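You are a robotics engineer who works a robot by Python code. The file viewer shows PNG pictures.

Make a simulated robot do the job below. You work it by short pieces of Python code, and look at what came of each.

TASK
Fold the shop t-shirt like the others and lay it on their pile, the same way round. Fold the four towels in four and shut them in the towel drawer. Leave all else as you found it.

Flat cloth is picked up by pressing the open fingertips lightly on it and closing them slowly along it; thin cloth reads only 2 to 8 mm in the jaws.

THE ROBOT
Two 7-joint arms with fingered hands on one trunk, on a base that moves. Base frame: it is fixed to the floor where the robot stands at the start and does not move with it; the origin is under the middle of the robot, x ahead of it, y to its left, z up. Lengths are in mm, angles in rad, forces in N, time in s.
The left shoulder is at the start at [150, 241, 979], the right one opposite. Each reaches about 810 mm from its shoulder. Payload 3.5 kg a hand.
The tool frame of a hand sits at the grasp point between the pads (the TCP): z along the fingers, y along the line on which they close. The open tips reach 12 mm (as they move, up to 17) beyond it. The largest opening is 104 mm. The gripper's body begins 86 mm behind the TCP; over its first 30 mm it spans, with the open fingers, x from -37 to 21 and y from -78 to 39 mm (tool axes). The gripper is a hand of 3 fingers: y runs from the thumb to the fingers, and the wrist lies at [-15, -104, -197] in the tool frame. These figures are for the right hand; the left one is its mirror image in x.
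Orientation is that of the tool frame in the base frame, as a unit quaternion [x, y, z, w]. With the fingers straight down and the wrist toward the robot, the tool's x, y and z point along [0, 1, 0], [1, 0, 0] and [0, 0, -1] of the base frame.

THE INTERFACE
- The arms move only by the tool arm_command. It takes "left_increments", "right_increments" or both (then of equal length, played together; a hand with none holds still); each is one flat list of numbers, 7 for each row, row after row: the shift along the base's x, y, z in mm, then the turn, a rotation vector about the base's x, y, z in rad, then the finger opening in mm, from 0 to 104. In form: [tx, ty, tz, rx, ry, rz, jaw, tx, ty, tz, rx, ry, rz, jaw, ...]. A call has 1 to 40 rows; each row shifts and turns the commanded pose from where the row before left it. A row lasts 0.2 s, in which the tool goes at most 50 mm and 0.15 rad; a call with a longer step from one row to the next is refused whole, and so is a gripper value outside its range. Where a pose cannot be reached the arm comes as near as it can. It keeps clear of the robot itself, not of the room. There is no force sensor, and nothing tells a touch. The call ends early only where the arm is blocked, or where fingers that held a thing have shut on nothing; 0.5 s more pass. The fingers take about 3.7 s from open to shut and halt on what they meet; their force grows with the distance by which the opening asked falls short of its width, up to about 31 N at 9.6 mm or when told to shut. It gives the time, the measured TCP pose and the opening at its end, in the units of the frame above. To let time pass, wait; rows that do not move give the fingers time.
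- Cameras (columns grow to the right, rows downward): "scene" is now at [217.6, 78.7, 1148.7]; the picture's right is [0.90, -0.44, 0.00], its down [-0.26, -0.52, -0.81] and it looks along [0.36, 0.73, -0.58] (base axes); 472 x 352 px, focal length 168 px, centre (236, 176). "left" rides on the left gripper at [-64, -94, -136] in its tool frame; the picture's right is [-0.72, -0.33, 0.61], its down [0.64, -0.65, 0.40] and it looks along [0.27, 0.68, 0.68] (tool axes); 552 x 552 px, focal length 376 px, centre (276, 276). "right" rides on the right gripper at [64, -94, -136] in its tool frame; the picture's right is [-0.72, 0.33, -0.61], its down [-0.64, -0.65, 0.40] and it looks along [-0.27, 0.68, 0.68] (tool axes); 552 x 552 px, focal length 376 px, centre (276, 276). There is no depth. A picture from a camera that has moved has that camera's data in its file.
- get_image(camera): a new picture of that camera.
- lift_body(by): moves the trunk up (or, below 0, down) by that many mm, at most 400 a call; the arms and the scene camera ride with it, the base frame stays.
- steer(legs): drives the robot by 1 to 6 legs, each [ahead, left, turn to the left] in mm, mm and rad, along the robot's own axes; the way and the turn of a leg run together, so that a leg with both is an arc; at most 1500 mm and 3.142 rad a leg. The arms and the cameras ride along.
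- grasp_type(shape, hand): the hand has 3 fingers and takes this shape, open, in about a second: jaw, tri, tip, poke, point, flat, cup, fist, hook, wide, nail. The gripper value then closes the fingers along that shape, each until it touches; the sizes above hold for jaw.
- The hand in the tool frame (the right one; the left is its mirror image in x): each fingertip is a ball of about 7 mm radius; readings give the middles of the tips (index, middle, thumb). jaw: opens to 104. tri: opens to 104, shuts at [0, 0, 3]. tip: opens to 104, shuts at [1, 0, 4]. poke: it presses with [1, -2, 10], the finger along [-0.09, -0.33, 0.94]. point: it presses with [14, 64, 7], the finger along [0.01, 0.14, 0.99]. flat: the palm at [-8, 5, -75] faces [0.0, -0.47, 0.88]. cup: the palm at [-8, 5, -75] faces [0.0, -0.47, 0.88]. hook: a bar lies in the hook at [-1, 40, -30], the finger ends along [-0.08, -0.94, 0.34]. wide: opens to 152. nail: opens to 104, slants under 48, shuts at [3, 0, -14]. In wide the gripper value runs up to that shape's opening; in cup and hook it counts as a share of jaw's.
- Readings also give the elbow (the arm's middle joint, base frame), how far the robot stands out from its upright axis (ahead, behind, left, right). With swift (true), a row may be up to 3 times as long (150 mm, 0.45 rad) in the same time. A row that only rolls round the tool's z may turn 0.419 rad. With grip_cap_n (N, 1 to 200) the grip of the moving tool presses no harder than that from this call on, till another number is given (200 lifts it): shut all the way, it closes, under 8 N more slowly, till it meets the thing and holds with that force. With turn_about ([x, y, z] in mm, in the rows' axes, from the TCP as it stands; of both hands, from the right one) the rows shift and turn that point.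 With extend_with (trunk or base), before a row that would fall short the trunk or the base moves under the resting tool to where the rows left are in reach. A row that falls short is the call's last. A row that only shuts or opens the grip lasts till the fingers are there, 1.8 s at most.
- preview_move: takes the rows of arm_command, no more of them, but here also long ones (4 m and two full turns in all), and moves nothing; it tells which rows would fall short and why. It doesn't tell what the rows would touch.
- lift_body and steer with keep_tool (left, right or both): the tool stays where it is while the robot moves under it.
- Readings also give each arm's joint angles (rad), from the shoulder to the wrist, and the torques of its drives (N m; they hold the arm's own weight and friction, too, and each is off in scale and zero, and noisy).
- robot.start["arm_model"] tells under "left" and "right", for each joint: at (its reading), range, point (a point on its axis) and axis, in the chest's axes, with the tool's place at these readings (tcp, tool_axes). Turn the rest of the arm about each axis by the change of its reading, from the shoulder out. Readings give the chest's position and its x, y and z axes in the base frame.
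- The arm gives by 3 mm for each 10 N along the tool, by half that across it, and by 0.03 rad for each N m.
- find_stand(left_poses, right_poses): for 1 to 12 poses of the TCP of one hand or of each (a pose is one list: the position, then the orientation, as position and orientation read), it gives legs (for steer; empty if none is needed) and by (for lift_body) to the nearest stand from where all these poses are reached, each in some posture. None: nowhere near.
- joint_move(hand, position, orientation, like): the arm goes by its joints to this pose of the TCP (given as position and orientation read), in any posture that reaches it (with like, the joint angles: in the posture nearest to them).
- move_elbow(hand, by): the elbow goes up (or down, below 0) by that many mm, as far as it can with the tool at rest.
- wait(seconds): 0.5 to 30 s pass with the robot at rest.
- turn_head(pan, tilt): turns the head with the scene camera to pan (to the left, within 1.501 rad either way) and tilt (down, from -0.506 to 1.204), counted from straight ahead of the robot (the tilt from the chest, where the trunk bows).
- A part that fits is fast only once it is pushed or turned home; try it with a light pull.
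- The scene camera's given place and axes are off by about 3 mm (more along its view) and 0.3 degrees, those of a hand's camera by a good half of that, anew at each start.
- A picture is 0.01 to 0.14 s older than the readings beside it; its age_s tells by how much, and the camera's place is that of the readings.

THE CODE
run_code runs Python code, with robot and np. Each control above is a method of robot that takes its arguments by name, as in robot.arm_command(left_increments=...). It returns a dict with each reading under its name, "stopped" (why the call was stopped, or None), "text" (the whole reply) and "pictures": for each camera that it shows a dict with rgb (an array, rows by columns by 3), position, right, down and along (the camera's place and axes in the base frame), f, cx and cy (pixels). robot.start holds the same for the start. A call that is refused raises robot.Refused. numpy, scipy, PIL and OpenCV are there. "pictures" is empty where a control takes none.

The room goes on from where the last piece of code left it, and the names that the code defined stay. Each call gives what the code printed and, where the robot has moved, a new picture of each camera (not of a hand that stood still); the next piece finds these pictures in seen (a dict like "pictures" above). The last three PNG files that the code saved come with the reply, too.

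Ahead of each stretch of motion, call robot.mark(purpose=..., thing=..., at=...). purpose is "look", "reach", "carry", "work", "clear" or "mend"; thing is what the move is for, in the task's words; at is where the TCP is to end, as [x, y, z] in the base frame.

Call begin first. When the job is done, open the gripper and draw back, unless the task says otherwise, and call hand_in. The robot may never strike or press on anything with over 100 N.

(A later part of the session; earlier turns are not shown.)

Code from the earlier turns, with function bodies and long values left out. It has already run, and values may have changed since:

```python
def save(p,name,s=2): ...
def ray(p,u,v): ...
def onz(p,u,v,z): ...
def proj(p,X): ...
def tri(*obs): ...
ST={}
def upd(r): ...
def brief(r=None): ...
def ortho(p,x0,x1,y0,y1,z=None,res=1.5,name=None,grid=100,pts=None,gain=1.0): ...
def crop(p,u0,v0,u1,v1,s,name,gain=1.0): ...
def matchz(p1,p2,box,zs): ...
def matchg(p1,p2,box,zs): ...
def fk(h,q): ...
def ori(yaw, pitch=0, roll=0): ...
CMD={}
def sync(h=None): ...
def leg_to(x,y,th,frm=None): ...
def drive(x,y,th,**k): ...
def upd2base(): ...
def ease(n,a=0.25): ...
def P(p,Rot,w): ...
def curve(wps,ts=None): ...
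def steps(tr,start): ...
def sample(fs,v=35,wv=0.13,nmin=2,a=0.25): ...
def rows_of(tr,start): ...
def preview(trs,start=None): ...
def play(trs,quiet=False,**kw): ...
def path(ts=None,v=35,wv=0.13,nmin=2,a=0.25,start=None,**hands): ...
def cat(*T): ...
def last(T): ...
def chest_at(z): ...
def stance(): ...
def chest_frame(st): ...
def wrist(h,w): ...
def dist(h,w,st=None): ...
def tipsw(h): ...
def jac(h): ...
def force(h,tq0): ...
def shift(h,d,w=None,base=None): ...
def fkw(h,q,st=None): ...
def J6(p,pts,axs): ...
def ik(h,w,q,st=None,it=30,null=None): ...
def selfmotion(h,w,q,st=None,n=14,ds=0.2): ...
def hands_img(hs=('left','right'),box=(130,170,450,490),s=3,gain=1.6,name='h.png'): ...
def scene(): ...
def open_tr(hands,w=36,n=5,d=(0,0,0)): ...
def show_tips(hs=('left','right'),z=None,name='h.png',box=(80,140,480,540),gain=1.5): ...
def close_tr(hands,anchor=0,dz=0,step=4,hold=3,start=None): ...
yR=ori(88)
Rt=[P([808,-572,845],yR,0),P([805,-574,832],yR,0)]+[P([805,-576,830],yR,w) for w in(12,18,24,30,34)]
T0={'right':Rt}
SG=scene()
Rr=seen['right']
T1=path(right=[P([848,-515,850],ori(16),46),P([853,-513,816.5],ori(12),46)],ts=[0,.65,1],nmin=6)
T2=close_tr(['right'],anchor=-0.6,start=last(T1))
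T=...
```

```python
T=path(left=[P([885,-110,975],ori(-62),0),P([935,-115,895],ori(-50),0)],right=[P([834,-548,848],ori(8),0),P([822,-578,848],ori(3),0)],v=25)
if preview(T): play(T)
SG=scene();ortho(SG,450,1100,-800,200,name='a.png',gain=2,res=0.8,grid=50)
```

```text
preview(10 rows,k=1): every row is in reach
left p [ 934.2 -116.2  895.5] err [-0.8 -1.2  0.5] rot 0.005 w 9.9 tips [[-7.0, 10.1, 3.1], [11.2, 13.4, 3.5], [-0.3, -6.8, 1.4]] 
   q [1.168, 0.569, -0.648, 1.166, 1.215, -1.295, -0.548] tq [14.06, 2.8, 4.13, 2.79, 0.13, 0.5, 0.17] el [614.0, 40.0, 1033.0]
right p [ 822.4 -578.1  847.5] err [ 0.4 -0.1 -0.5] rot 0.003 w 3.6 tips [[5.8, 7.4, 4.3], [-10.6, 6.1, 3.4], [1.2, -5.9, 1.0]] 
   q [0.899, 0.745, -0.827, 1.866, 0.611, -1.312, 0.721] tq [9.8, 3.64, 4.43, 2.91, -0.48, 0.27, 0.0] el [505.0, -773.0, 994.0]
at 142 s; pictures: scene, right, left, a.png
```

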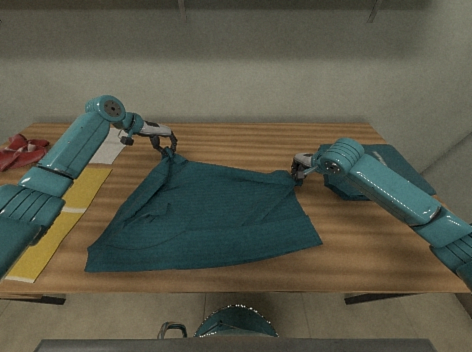

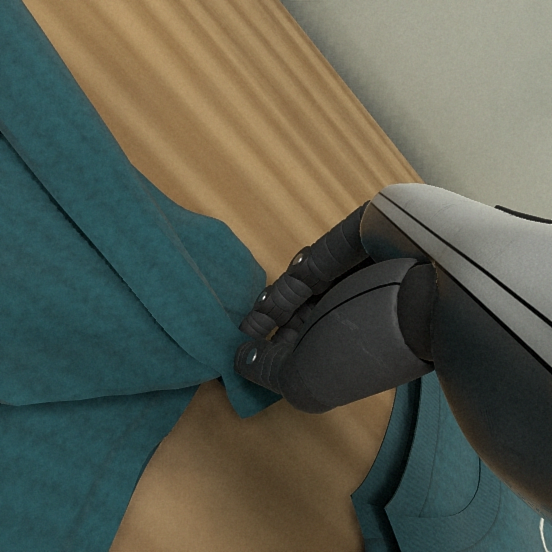

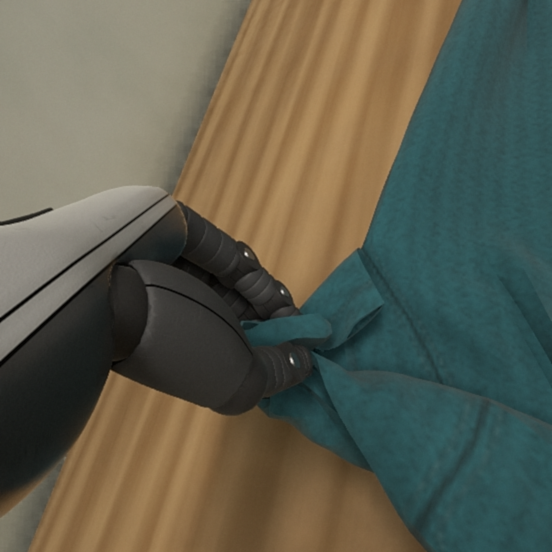

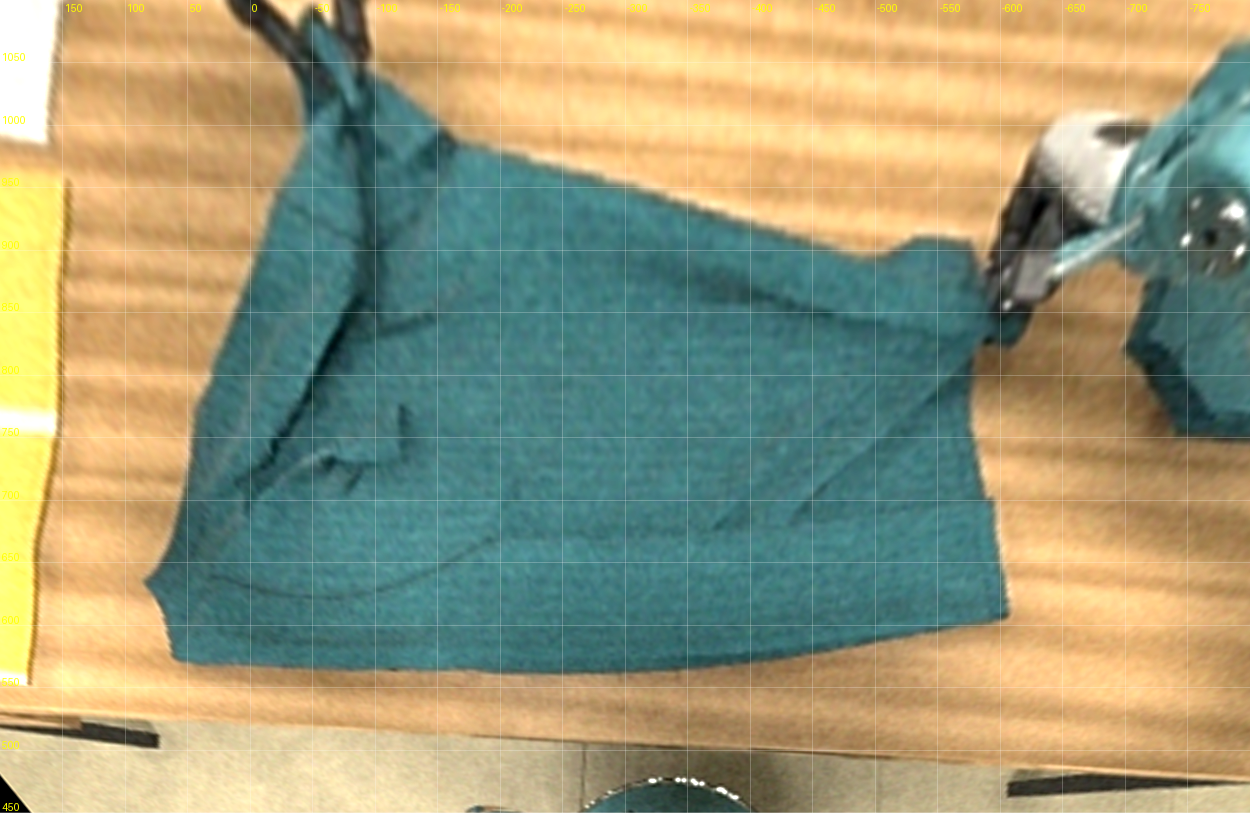

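```python
T0=path(left=[P([968,-92,824],ori(-35),0)],right=[P([820,-556,846],ori(6),0)],v=20)
l=last(T0)
T1={'left':[P(l['left']['p']+[0,0,-1*i],l['left']['R'],w) for i,w in enumerate((14,20,26,32,38,42))],'right':[l['right']]*6}
T2=path(start=last(T1),left=[P([962,-88,865],ori(-38),46),P([900,-20,900],ori(-55),50)],right=[P([796,-553,842],ori(9),0),P([768,-552,823],ori(11),0)],v=25)
l=last(T2)
T3={'left':[l['left']]*6,'right':[P(l['right']['p']+[0,0,-0.6*i],l['right']['R'],w) for i,w in enumerate((10,16,22,28,34,38))]}
T4=path(start=last(T3),left=[l['left'],l['left']],right=[P([766,-548,865],ori(18),40),P([730,-420,900],ori(60),40)],v=35)
T=cat(T0,T1,T2,T3,T4)
if preview(T): play(T)
SG=scene();ortho(SG,450,1100,-800,200,name='a.png',gain=2,res=0.8,grid=50)
crop(robot.get_image(camera='left')['pictures']['left'],160,0,552,552,2,'b.png',2.3)
```

```text
preview(45 rows,k=2): every row is in reach
left p [898.9 -21.1 900.1] err [-1.1 -1.1  0.1] rot 0.004 w 48.3 tips [[-6.2, 30.4, 4.1], [11.6, 31.3, 3.5], [-0.4, -33.0, 3.1]] 
   q [1.084, 0.757, -0.527, 1.201, 1.37, -1.398, -0.78] tq [12.47, 4.75, 4.1, 2.6, 0.45, 0.27, 0.11] el [579.0, 91.0, 1036.0]
right p [ 731.  -420.7  899.2] err [ 1.  -0.7 -0.8] rot 0.006 w 41.0 tips [[6.3, 26.8, 3.5], [-9.9, 27.2, 4.0], [0.5, -28.4, 3.2]] 
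   q [1.07, 0.618, -0.962, 2.026, 1.103, -1.299, 0.058] tq [9.39, 1.48, 4.71, 3.22, 0.02, 0.52, 0.13] el [549.0, -742.0, 1007.0]
at 154 s; pictures: scene, right, left, a.png, b.png
```

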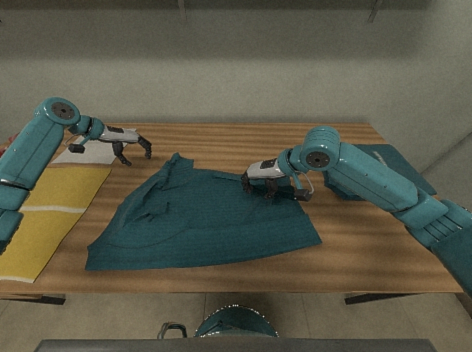

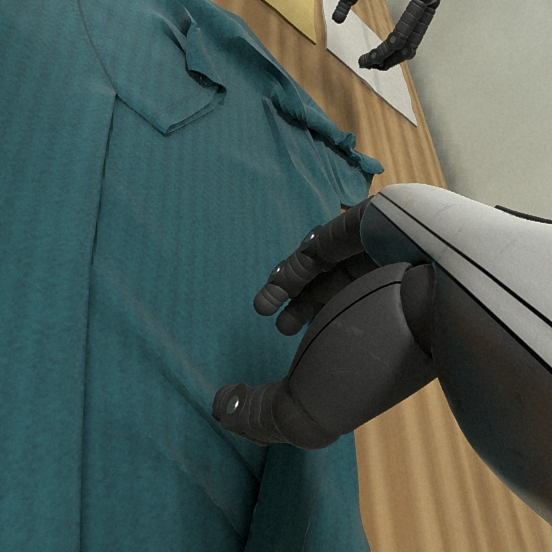

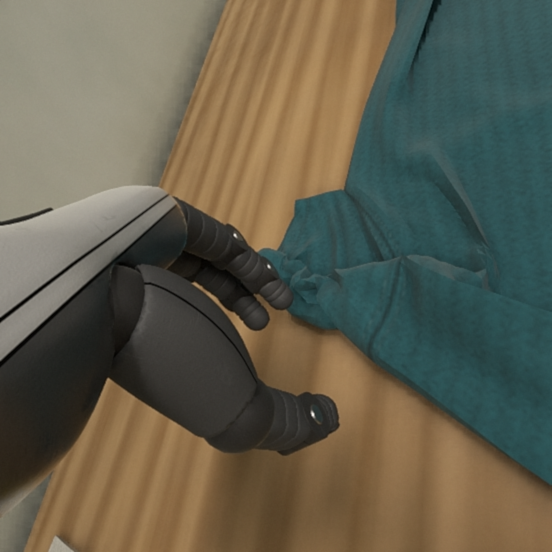

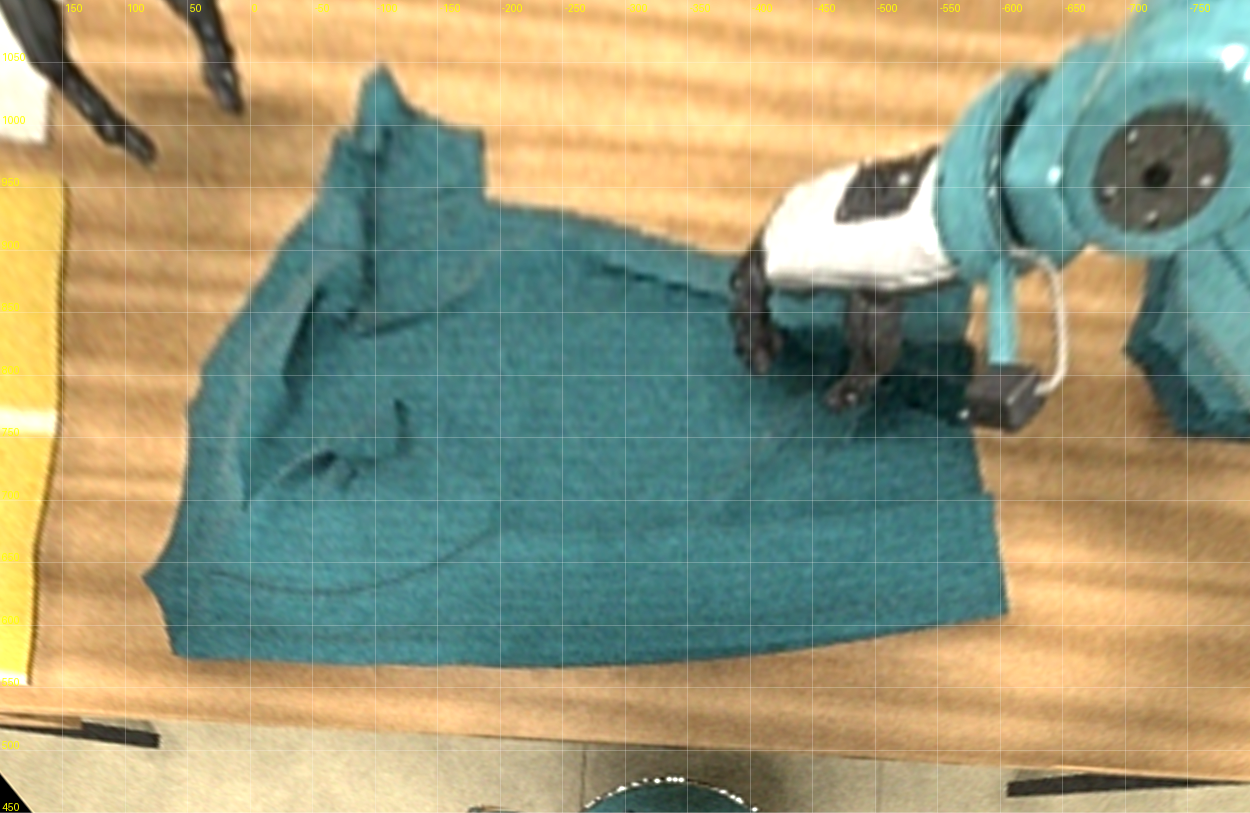

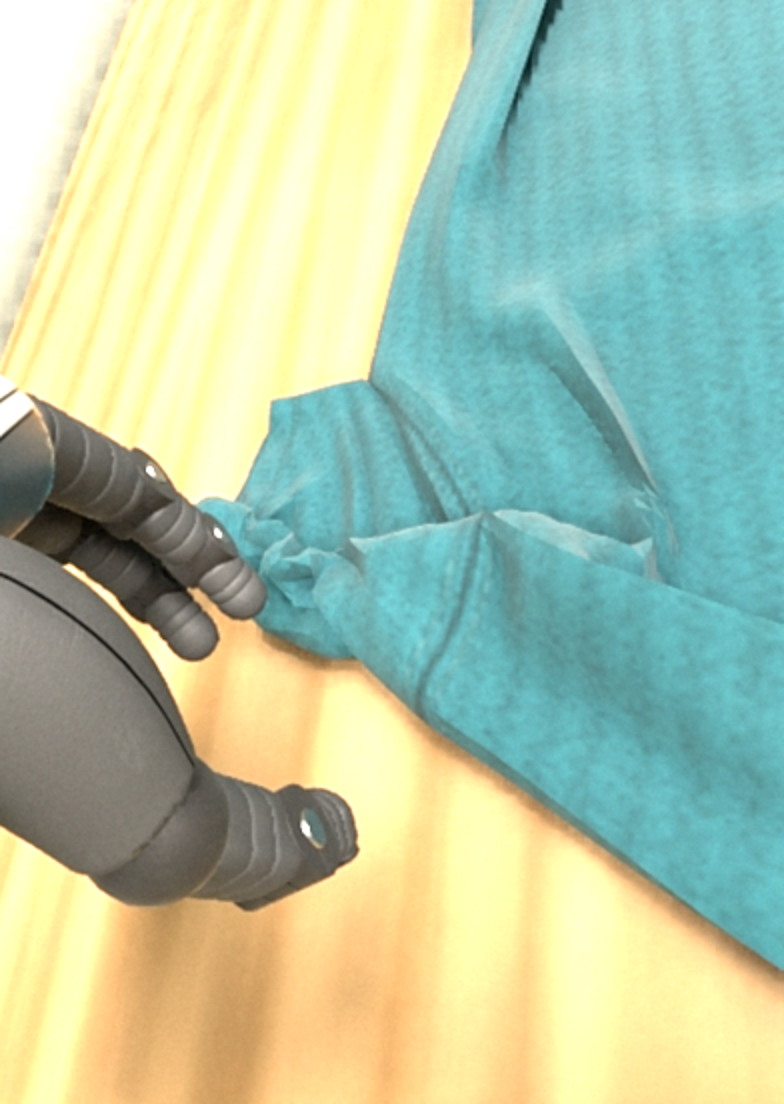

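```python
robot.mark(purpose='mend',thing='shop t-shirt, pleat along the far shoulder',at=[860,30,812])
T0=path(left=[P([848,-12,862],ori(-32),104),P([843,-13,828],ori(-30),104)],right=[P([825,-260,870],ori(50),40),P([835,-240,828],ori(50),40)],ts=[0,.72,1],nmin=12)
T1=path(start=last(T0),left=[P([843,-13,811],ori(-30),104)],right=[P([835,-240,809.5],ori(50),40)],nmin=3)
if preview(cat(T0,T1)):
    play(T0,quiet=True);tq0={h:ST[h]['tq'] for h in('left','right')};play(T1)
    for h in tq0: print(h,force(h,tq0[h]))
    T2=path(left=[P([861,29,811],ori(-21),104)],v=10)
    play(T2)
SG=scene();ortho(SG,450,1100,-800,200,name='a.png',gain=2,res=0.8,grid=50)
```

```text
preview(15 rows,k=1): every row is in reach
left p [841.7 -14.1 812.7] err [-1.3 -1.1  1.7] rot 0.007 w 97.4 tips [[-6.4, 57.2, 3.2], [10.5, 59.5, 3.9], [0.1, -58.9, 1.0]] 
   q [0.634, 0.942, -0.492, 1.635, 1.11, -1.018, -0.155] tq [7.9, 7.61, 4.56, 2.69, 0.08, 0.31, 0.14] el [492.0, 135.0, 1000.0]
right p [ 836.4 -239.9  813.5] err [1.4 0.1 4. ] rot 0.003 w 40.8 tips [[5.1, 26.2, 4.4], [-11.2, 25.9, 3.0], [-0.5, -29.0, 2.9]] 
   q [1.232, -0.03, -1.279, 1.122, 0.887, -0.96, 0.168] tq [9.33, -1.55, 1.9, 2.41, 0.05, -0.16, 0.04] el [613.0, -553.0, 1018.0]
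left [ 1.2 -0.3  0.9]
right [0.8 0.3 5.5]
left p [859.6  27.6 812.6] err [-1.4 -1.4  1.6] rot 0.008 w 95.5 tips [[-5.9, 58.6, 1.7], [10.5, 59.5, 3.9], [0.1, -58.9, 1.0]] 
   q [0.649, 0.946, -0.461, 1.534, 1.084, -1.004, -0.098] tq [9.29, 7.6, 4.11, 1.66, -0.14, 0.2, 0.14] el [494.0, 137.0, 1003.0]
at 160 s; pictures: scene, right, left, a.png
```

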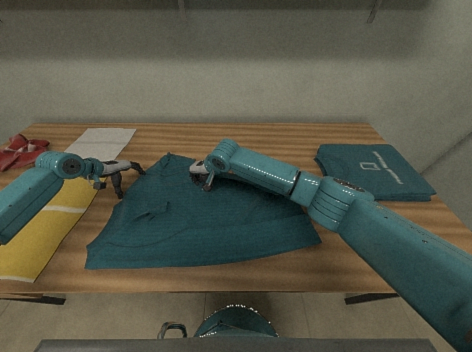

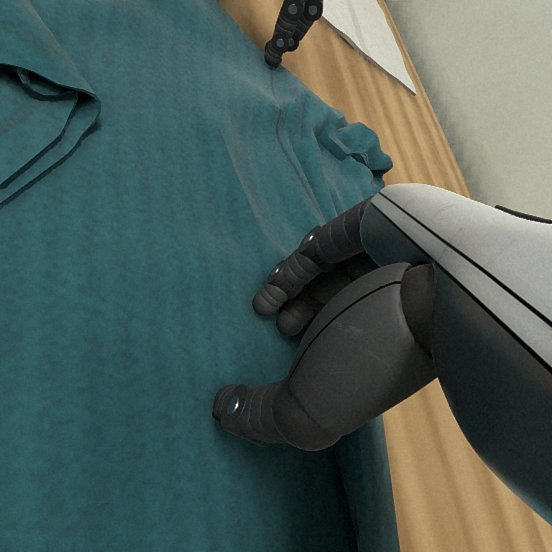

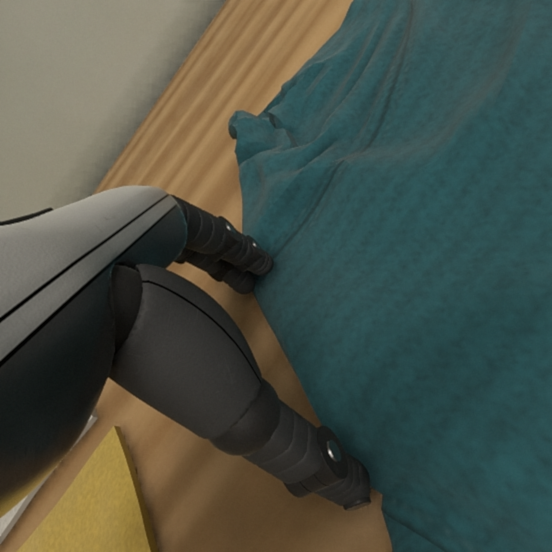

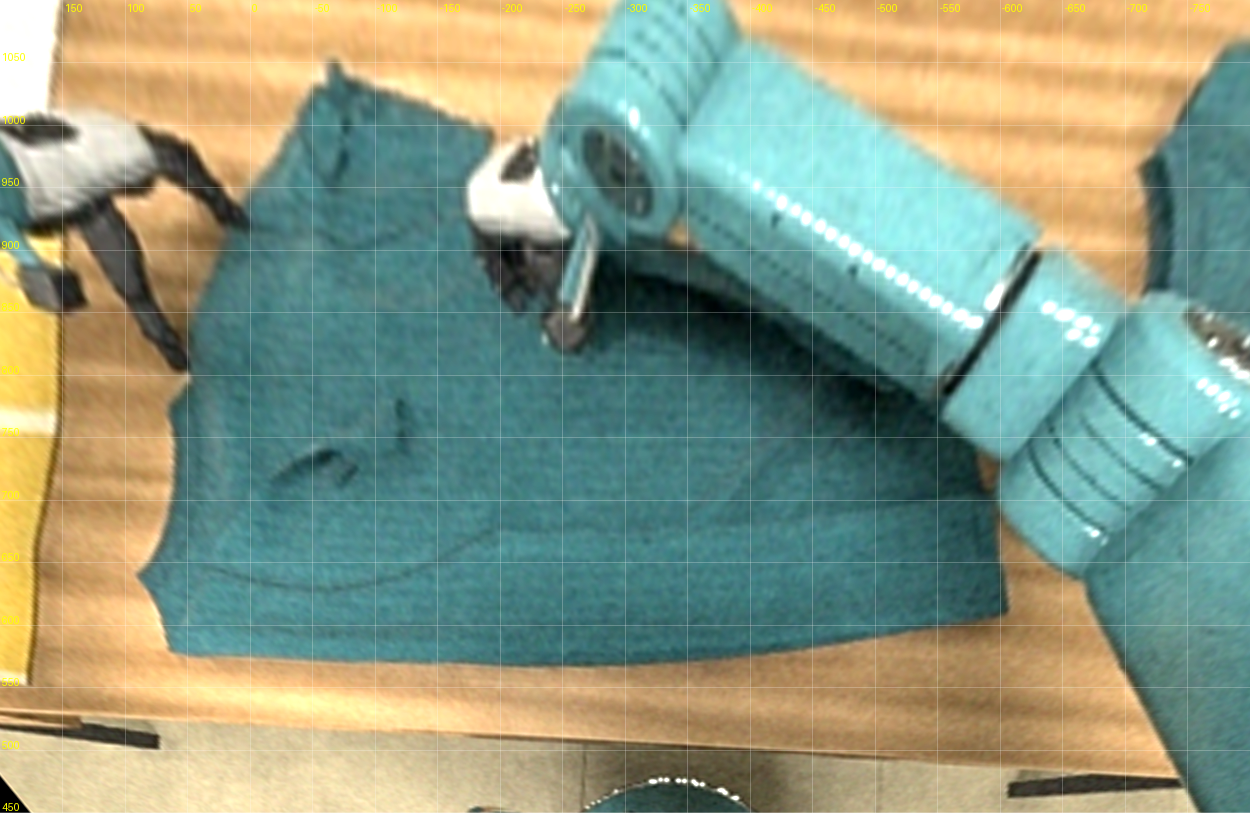

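```python
robot.mark(purpose='reach',thing='shop t-shirt, far sleeve tip',at=[1006,-70,812])
T0=path(left=[P([866,26,848],ori(-21),92),P([960,-45,862],ori(-16),56),P([1004,-69,845],ori(-15),48),P([1006,-70,811.5],ori(-15),48)],
        right=[P([830,-244,850],ori(50),40),P([780,-380,890],ori(45),40),P([730,-520,900],ori(35),48),P([715,-560,900],ori(30),48)],v=30,nmin=14)
T1=close_tr(['left'],anchor=-0.5,start=last(T0));T1['right']=[T0['right'][-1]]*len(T1['left'])
T=cat(T0,T1)
if preview(T): play(T,grip_cap_n=20)
hands_img(hs=('left',),box=(120,200,440,520),gain=2,name='b.png')
SG=scene();ortho(SG,450,1100,-800,200,name='a.png',gain=2,res=0.8,grid=50)
```

```text
preview(47 rows,k=2): every row is in reach
left p [994.8 -67.9 812. ] err [-0.8 -0.7  0.5] rot 0.005 w 8.6 tips [[-4.8, 11.3, 3.2], [10.3, 9.8, 2.8], [-1.0, -4.8, 0.6]] 
   q [1.124, 0.443, -0.63, 0.869, 0.805, -0.981, -0.094] tq [14.38, 2.14, 2.85, 3.43, 0.02, 0.31, 0.12] el [620.0, 6.0, 1014.0]
right p [ 716.1 -559.7  899.6] err [ 1.1  0.3 -0.4] rot 0.005 w 47.4 tips [[5.4, 30.0, 3.7], [-11.6, 31.1, 4.4], [-0.2, -32.2, 3.4]] 
   q [1.045, 1.119, -1.005, 2.262, 1.002, -1.115, 0.513] tq [7.7, 4.24, 4.71, 1.84, -0.2, 0.48, 0.06] el [457.0, -842.0, 1070.0]
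at 171 s; pictures: scene, right, left, b.png, a.png
```

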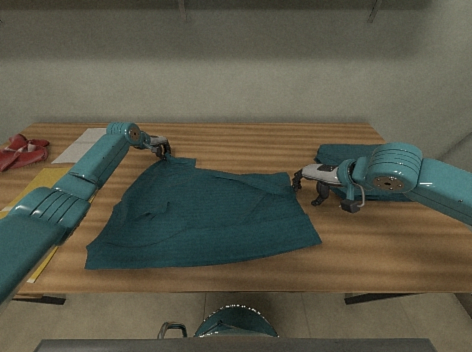

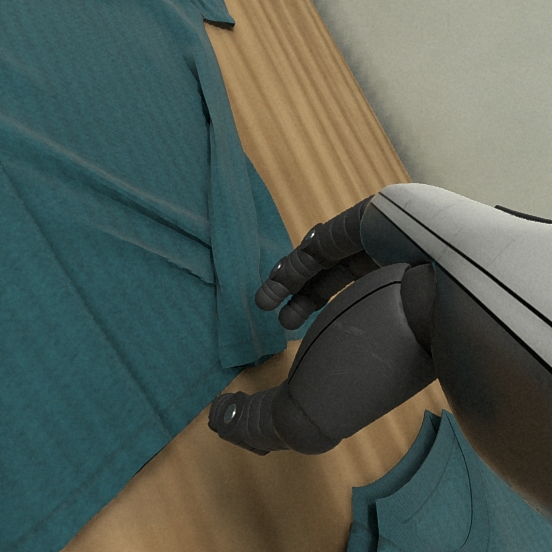

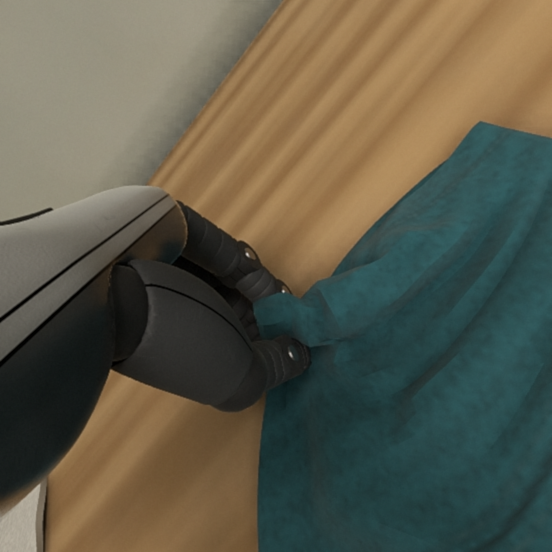

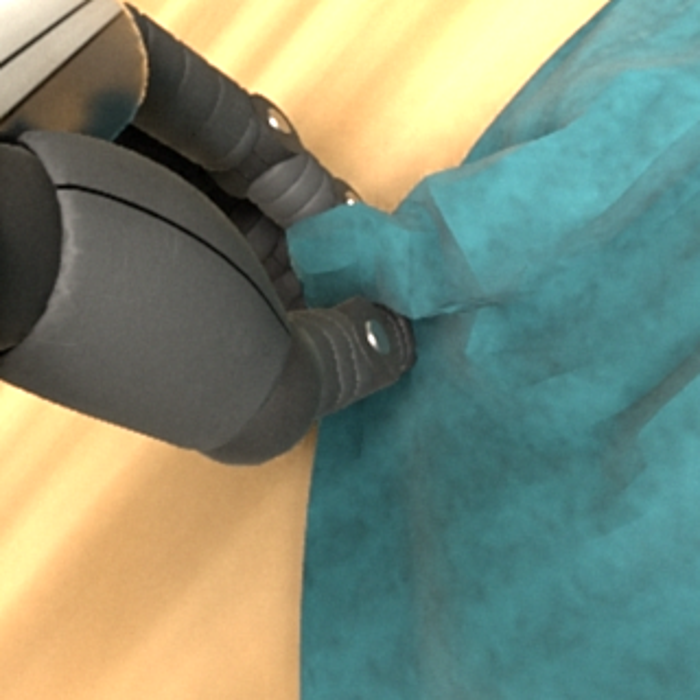

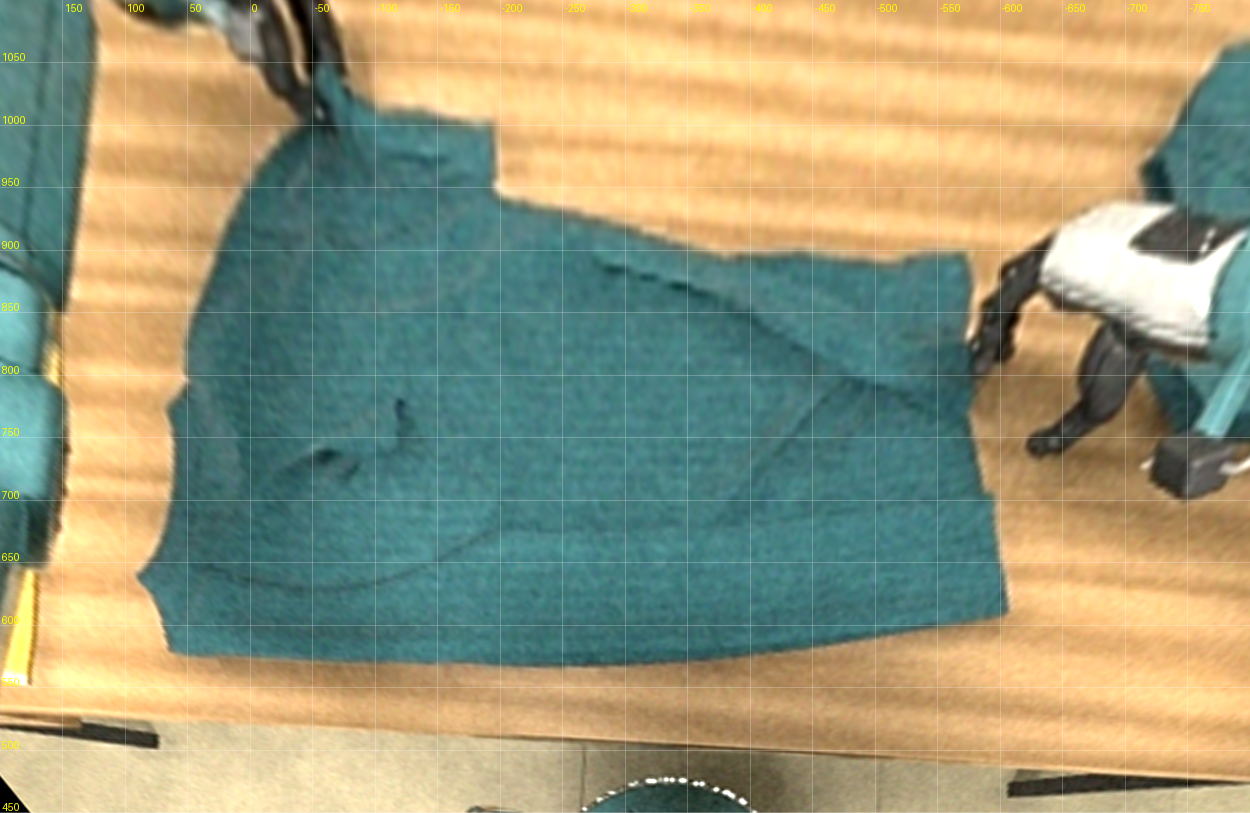

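```python
robot.mark(purpose='work',thing='shop t-shirt, fold the far sleeve in',at=[715,-58,838])
T=path(left=[P([968,-67,868],ori(-15,3),0),P([895,-64,920],ori(-17,8),0),P([815,-62,920],ori(-20,15),0),P([752,-60,882],ori(-20,26),0),P([715,-58,838],ori(-15,34),0)],v=30)
print(min(dist('left',w).round() for w in T['left']))
if preview(T): play(T)
SG=scene();ortho(SG,450,1100,-800,200,name='a.png',gain=2,res=0.8,grid=50)
```

```text
277.0
preview(22 rows,k=1): every row is in reach
left p [713.9 -58.8 838. ] err [-1.1 -0.8  0. ] rot 0.005 w 7.3 tips [[-5.3, 10.6, 2.7], [9.9, 9.9, 3.1], [-1.0, -2.8, 1.0]] 
   q [-0.487, 0.738, 0.119, 2.33, 0.134, -0.4, 0.548] tq [1.29, 4.97, 2.81, 4.06, -0.15, 0.58, 0.11] el [272.0, 118.0, 964.0]
at 176 s; pictures: scene, left, a.png
```

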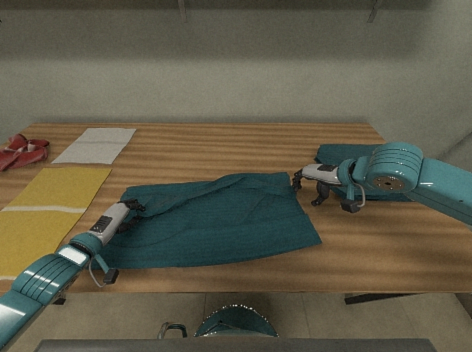

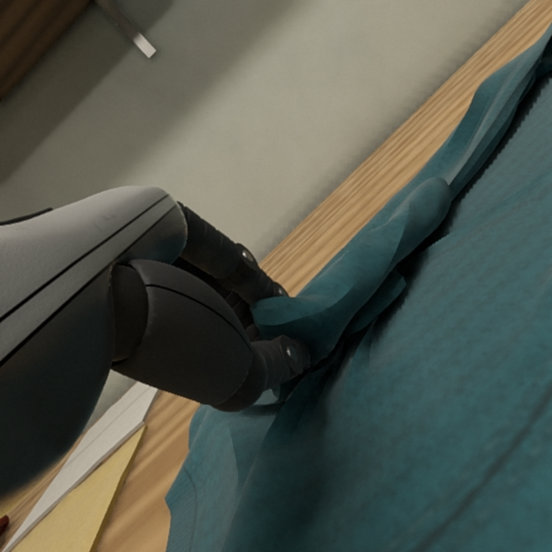

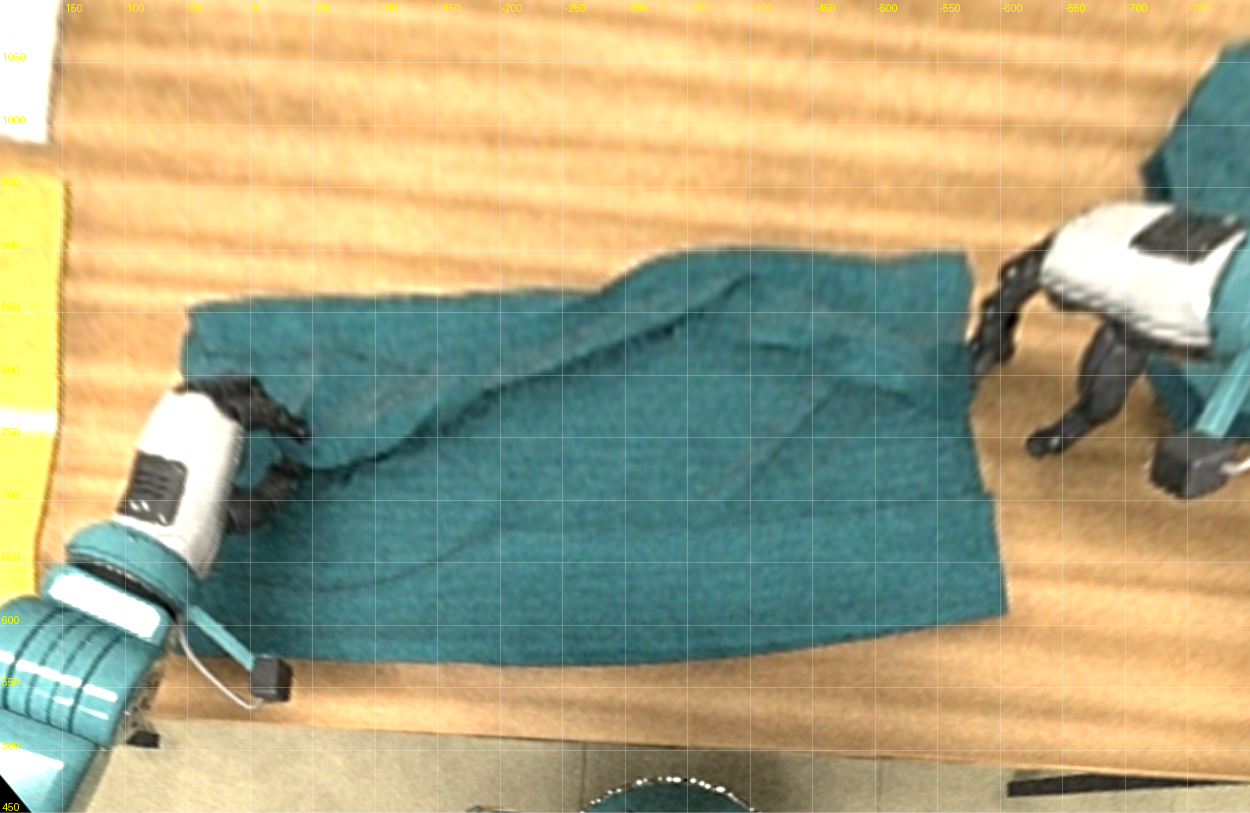

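```python
robot.mark(purpose='reach',thing='shop t-shirt, side seam at the middle',at=[835,-320,825])
T=path(right=[P([790,-370,895],ori(40),48)],v=35)
if preview(T): play(T)
Rr=robot.get_image(camera='right')['pictures']['right'];crop(Rr,0,0,552,552,2,'b.png',2.2)
SG=scene();crop(SG,100,150,320,260,6,'c.png',2.4)
```

```text
preview(8 rows,k=1): every row is in reach
right p [ 790.6 -369.8  894.4] err [ 0.6  0.2 -0.6] rot 0.002 w 47.4 tips [[5.4, 30.0, 3.7], [-11.6, 31.1, 4.4], [-0.2, -32.2, 3.4]] 
   q [1.241, 0.429, -1.168, 1.822, 0.864, -1.265, 0.494] tq [10.89, 0.96, 5.11, 3.09, -0.27, 0.53, 0.02] el [594.0, -690.0, 1029.0]
at 178 s; pictures: scene, right, b.png, c.png
```

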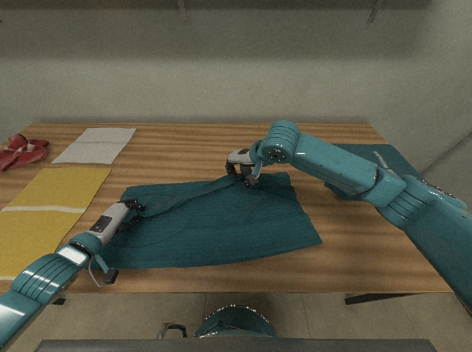

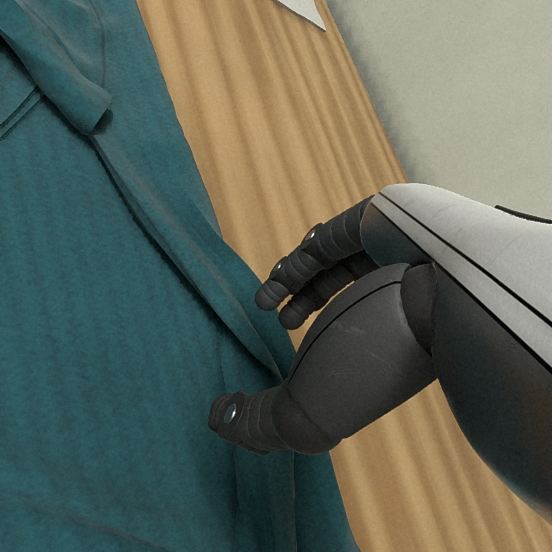

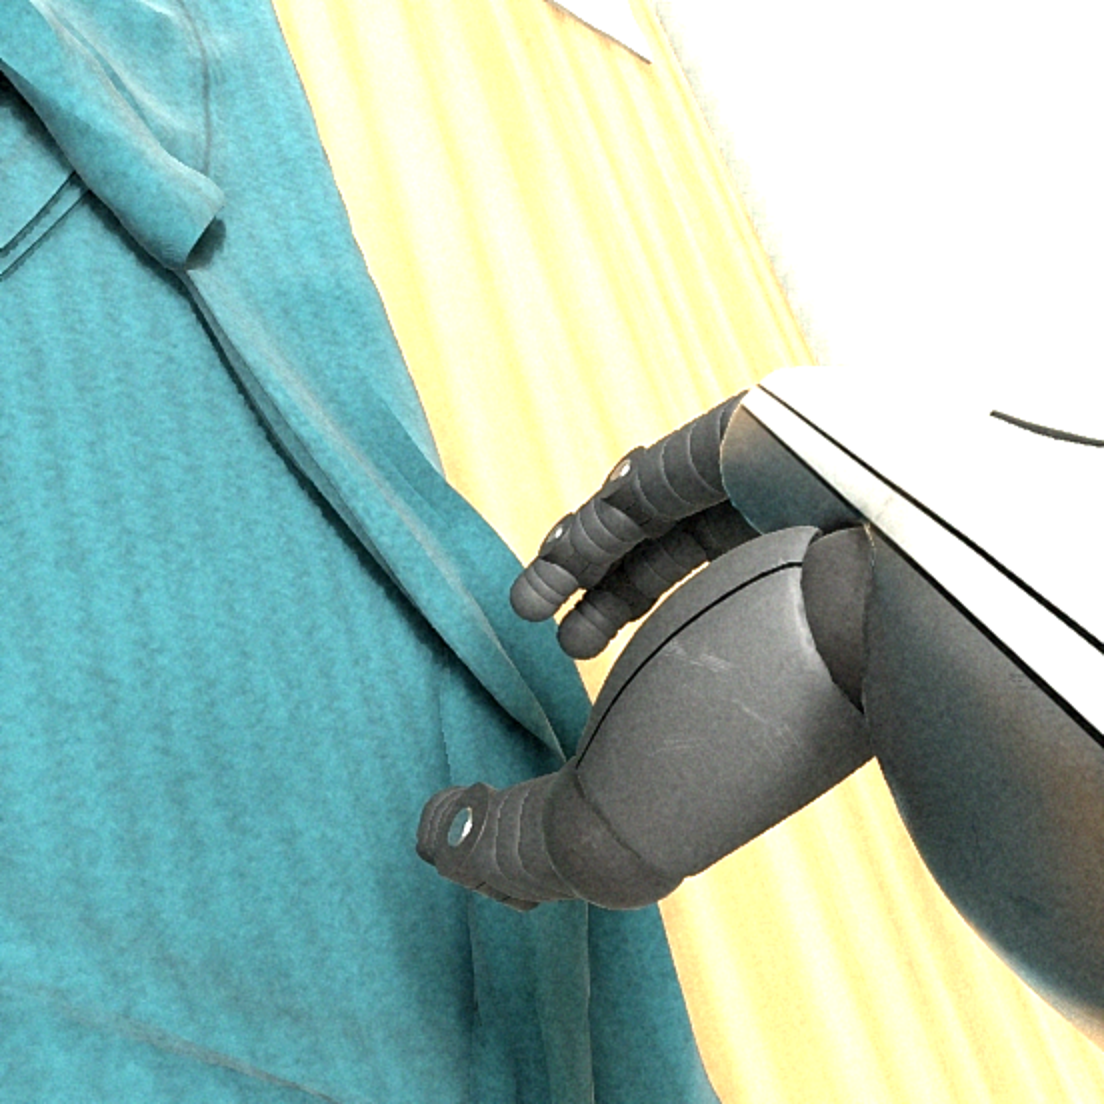

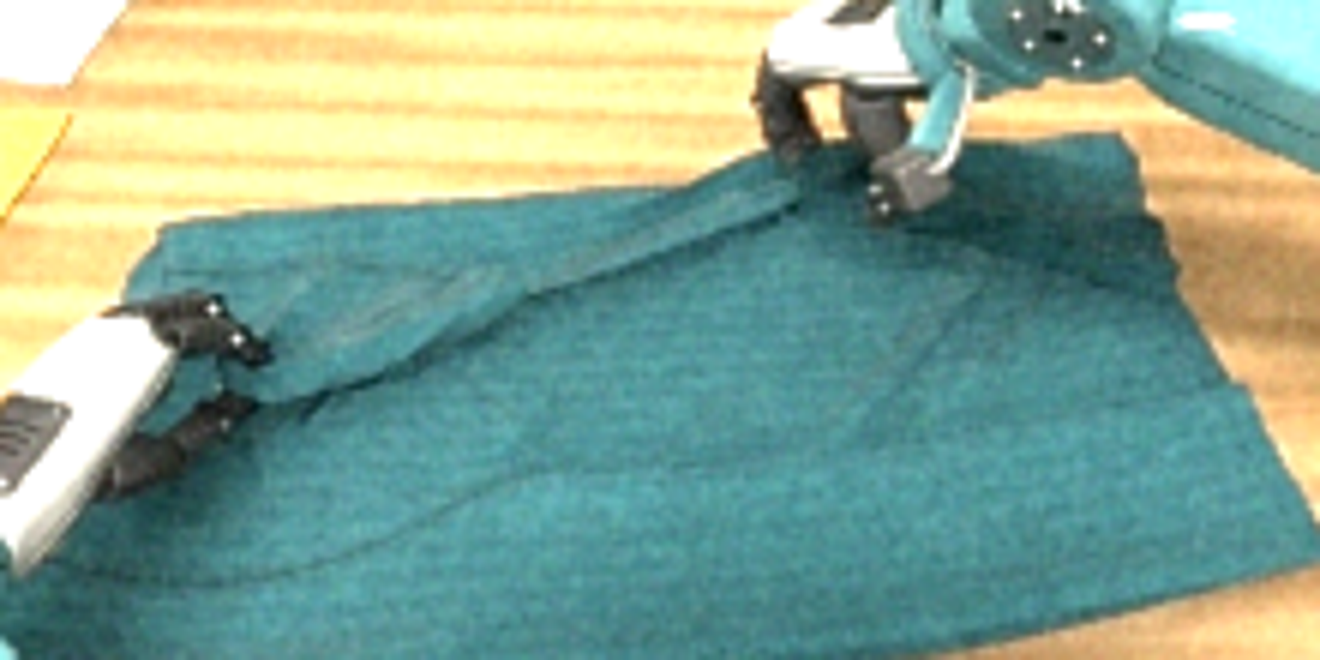

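```python
for uv in((225,320),(262,282),(280,378),(95,137)): print(uv,onz(Rr,*uv,812).round())
robot.mark(purpose='work',thing='shop t-shirt, fold the middle of the far side in',at=[785,-335,826])
T1=path(right=[P([846,-334,856],ori(20),52),P([851,-332,817.5],ori(16),52)],ts=[0,.65,1],nmin=6)
T2=close_tr(['right'],anchor=-0.8,start=last(T1))
T=cat(T1,T2)
if preview(T): play(T,grip_cap_n=15)
if ST['right']['w']>1.5:
    T=path(right=[shift('right',[-18,-2,24]),shift('right',[-48,-2,12])],v=15);play(T)
SG=scene();ortho(SG,450,1100,-800,200,name='a.png',gain=2,res=0.8,grid=50)
```

```text
(225, 320) [ 837. -334.  812.]
(262, 282) [ 884. -310.  812.]
(280, 378) [ 868. -386.  812.]
(95, 137) [ 780. -187.  812.]
preview(21 rows,k=1): every row is in reach
right p [ 834.5 -336.8  816.9] err [ 1.6  0.4 -0.6] rot 0.003 w 9.9 tips [[4.7, 10.2, 2.6], [-10.4, 9.9, 2.4], [1.2, -6.3, 0.9]] 
   q [1.143, 0.195, -1.248, 1.513, 0.48, -1.272, 0.892] tq [11.78, -1.5, 4.49, 3.64, -0.41, 0.25, 0.07] el [596.0, -621.0, 995.0]
right p [ 786.3 -339.2  829. ] err [ 1.4 -0.  -0.5] rot 0.003 w 9.2 tips [[6.9, 11.6, 4.0], [-11.7, 8.8, 2.9], [1.8, -6.2, 1.4]] 
   q [1.11, 0.264, -1.272, 1.751, 0.443, -1.405, 0.995] tq [10.07, -1.1, 4.06, 3.87, -0.47, 0.2, 0.11] el [587.0, -640.0, 988.0]
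at 184 s; pictures: scene, right, a.png
```

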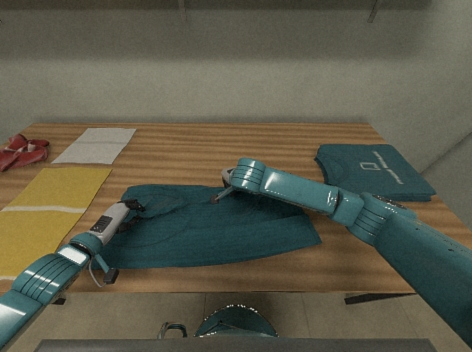

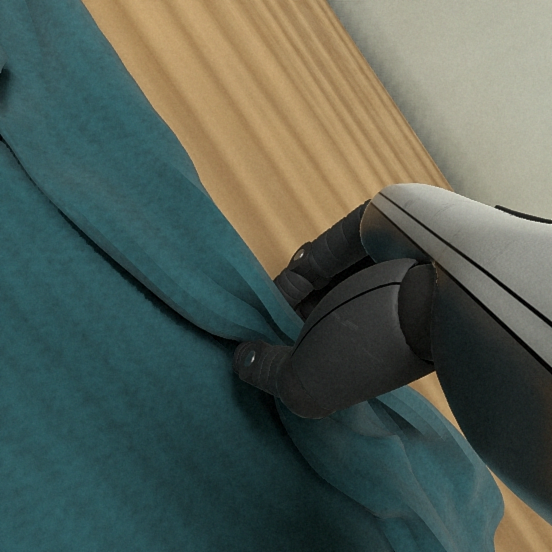

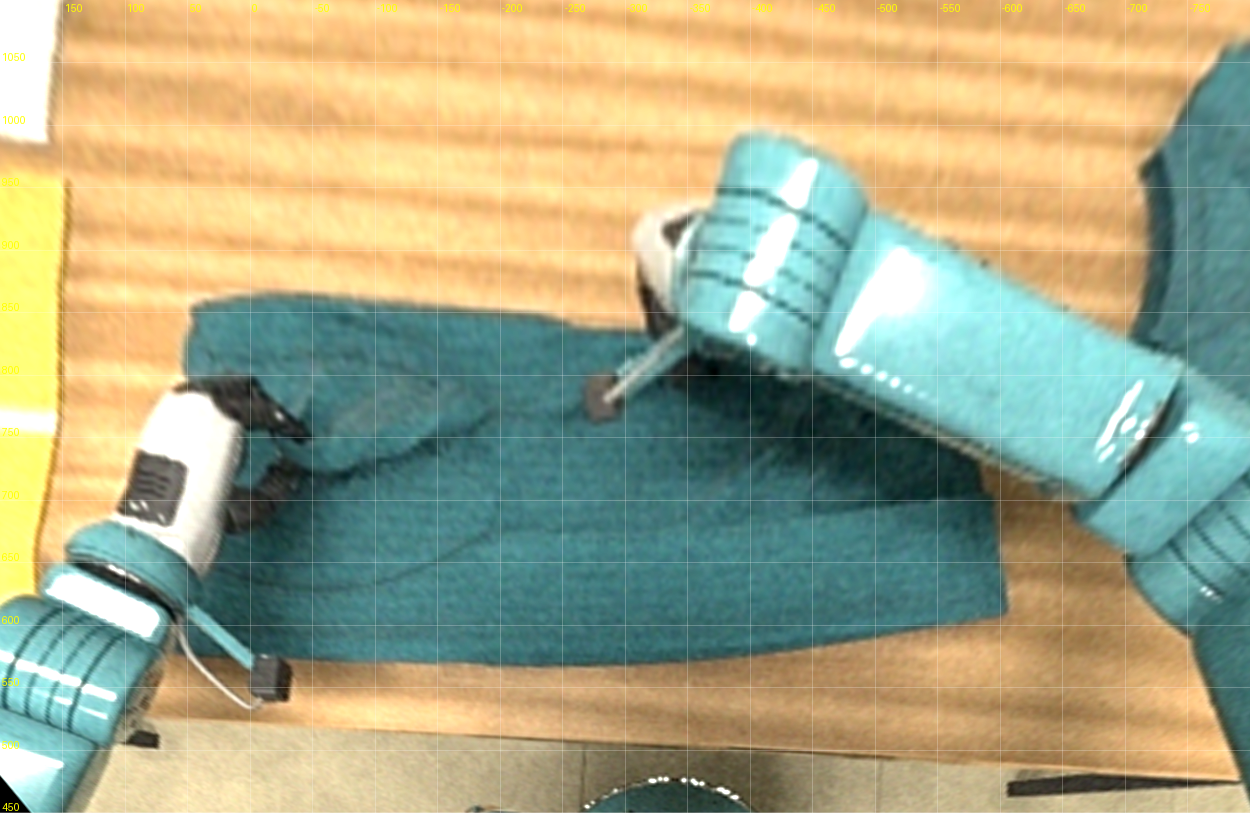

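```python
robot.mark(purpose='clear',thing='shop t-shirt',at=[720,-120,910])
T1=open_tr(['left','right'],w=36,n=6,d={'left':(-4,0,-4),'right':(10,0,-5)})
T2=path(start=last(T1),left=[P([706,-58,872],ori(-25,28),42),P([690,-20,915],ori(-45,10),48)],right=[P([795,-341,865],ori(16),42),P([700,-590,915],ori(25),48)],ts=[0,.3,1],nmin=8)
T=cat(T1,T2)
if preview(T): play(T)
SG=scene();ortho(SG,450,1100,-800,200,name='a.png',gain=2,res=0.8,grid=50);crop(SG,70,150,340,285,5,'c.png',2.4)
```

```text
preview(26 rows,k=1): every row is in reach
left p [688.3 -20.1 914.5] err [-1.7 -0.1 -0.5] rot 0.003 w 47.1 tips [[-5.4, 31.0, 4.2], [11.3, 29.8, 3.9], [0.1, -30.8, 2.8]] 
   q [-0.89, 1.311, 0.894, 2.262, 1.63, -0.73, -0.377] tq [3.14, 5.22, 5.3, 0.68, 0.14, 0.54, 0.22] el [349.0, 205.0, 1113.0]
right p [ 701.3 -589.5  914.3] err [ 1.3  0.5 -0.7] rot 0.005 w 45.9 tips [[5.6, 29.3, 4.1], [-11.3, 31.3, 4.6], [0.3, -30.3, 2.7]] 
   q [1.004, 1.239, -0.927, 2.334, 1.031, -1.117, 0.579] tq [6.64, 5.46, 4.7, 1.28, -0.19, 0.34, 0.03] el [429.0, -857.0, 1088.0]
at 190 s; pictures: scene, right, left, a.png, c.png
```

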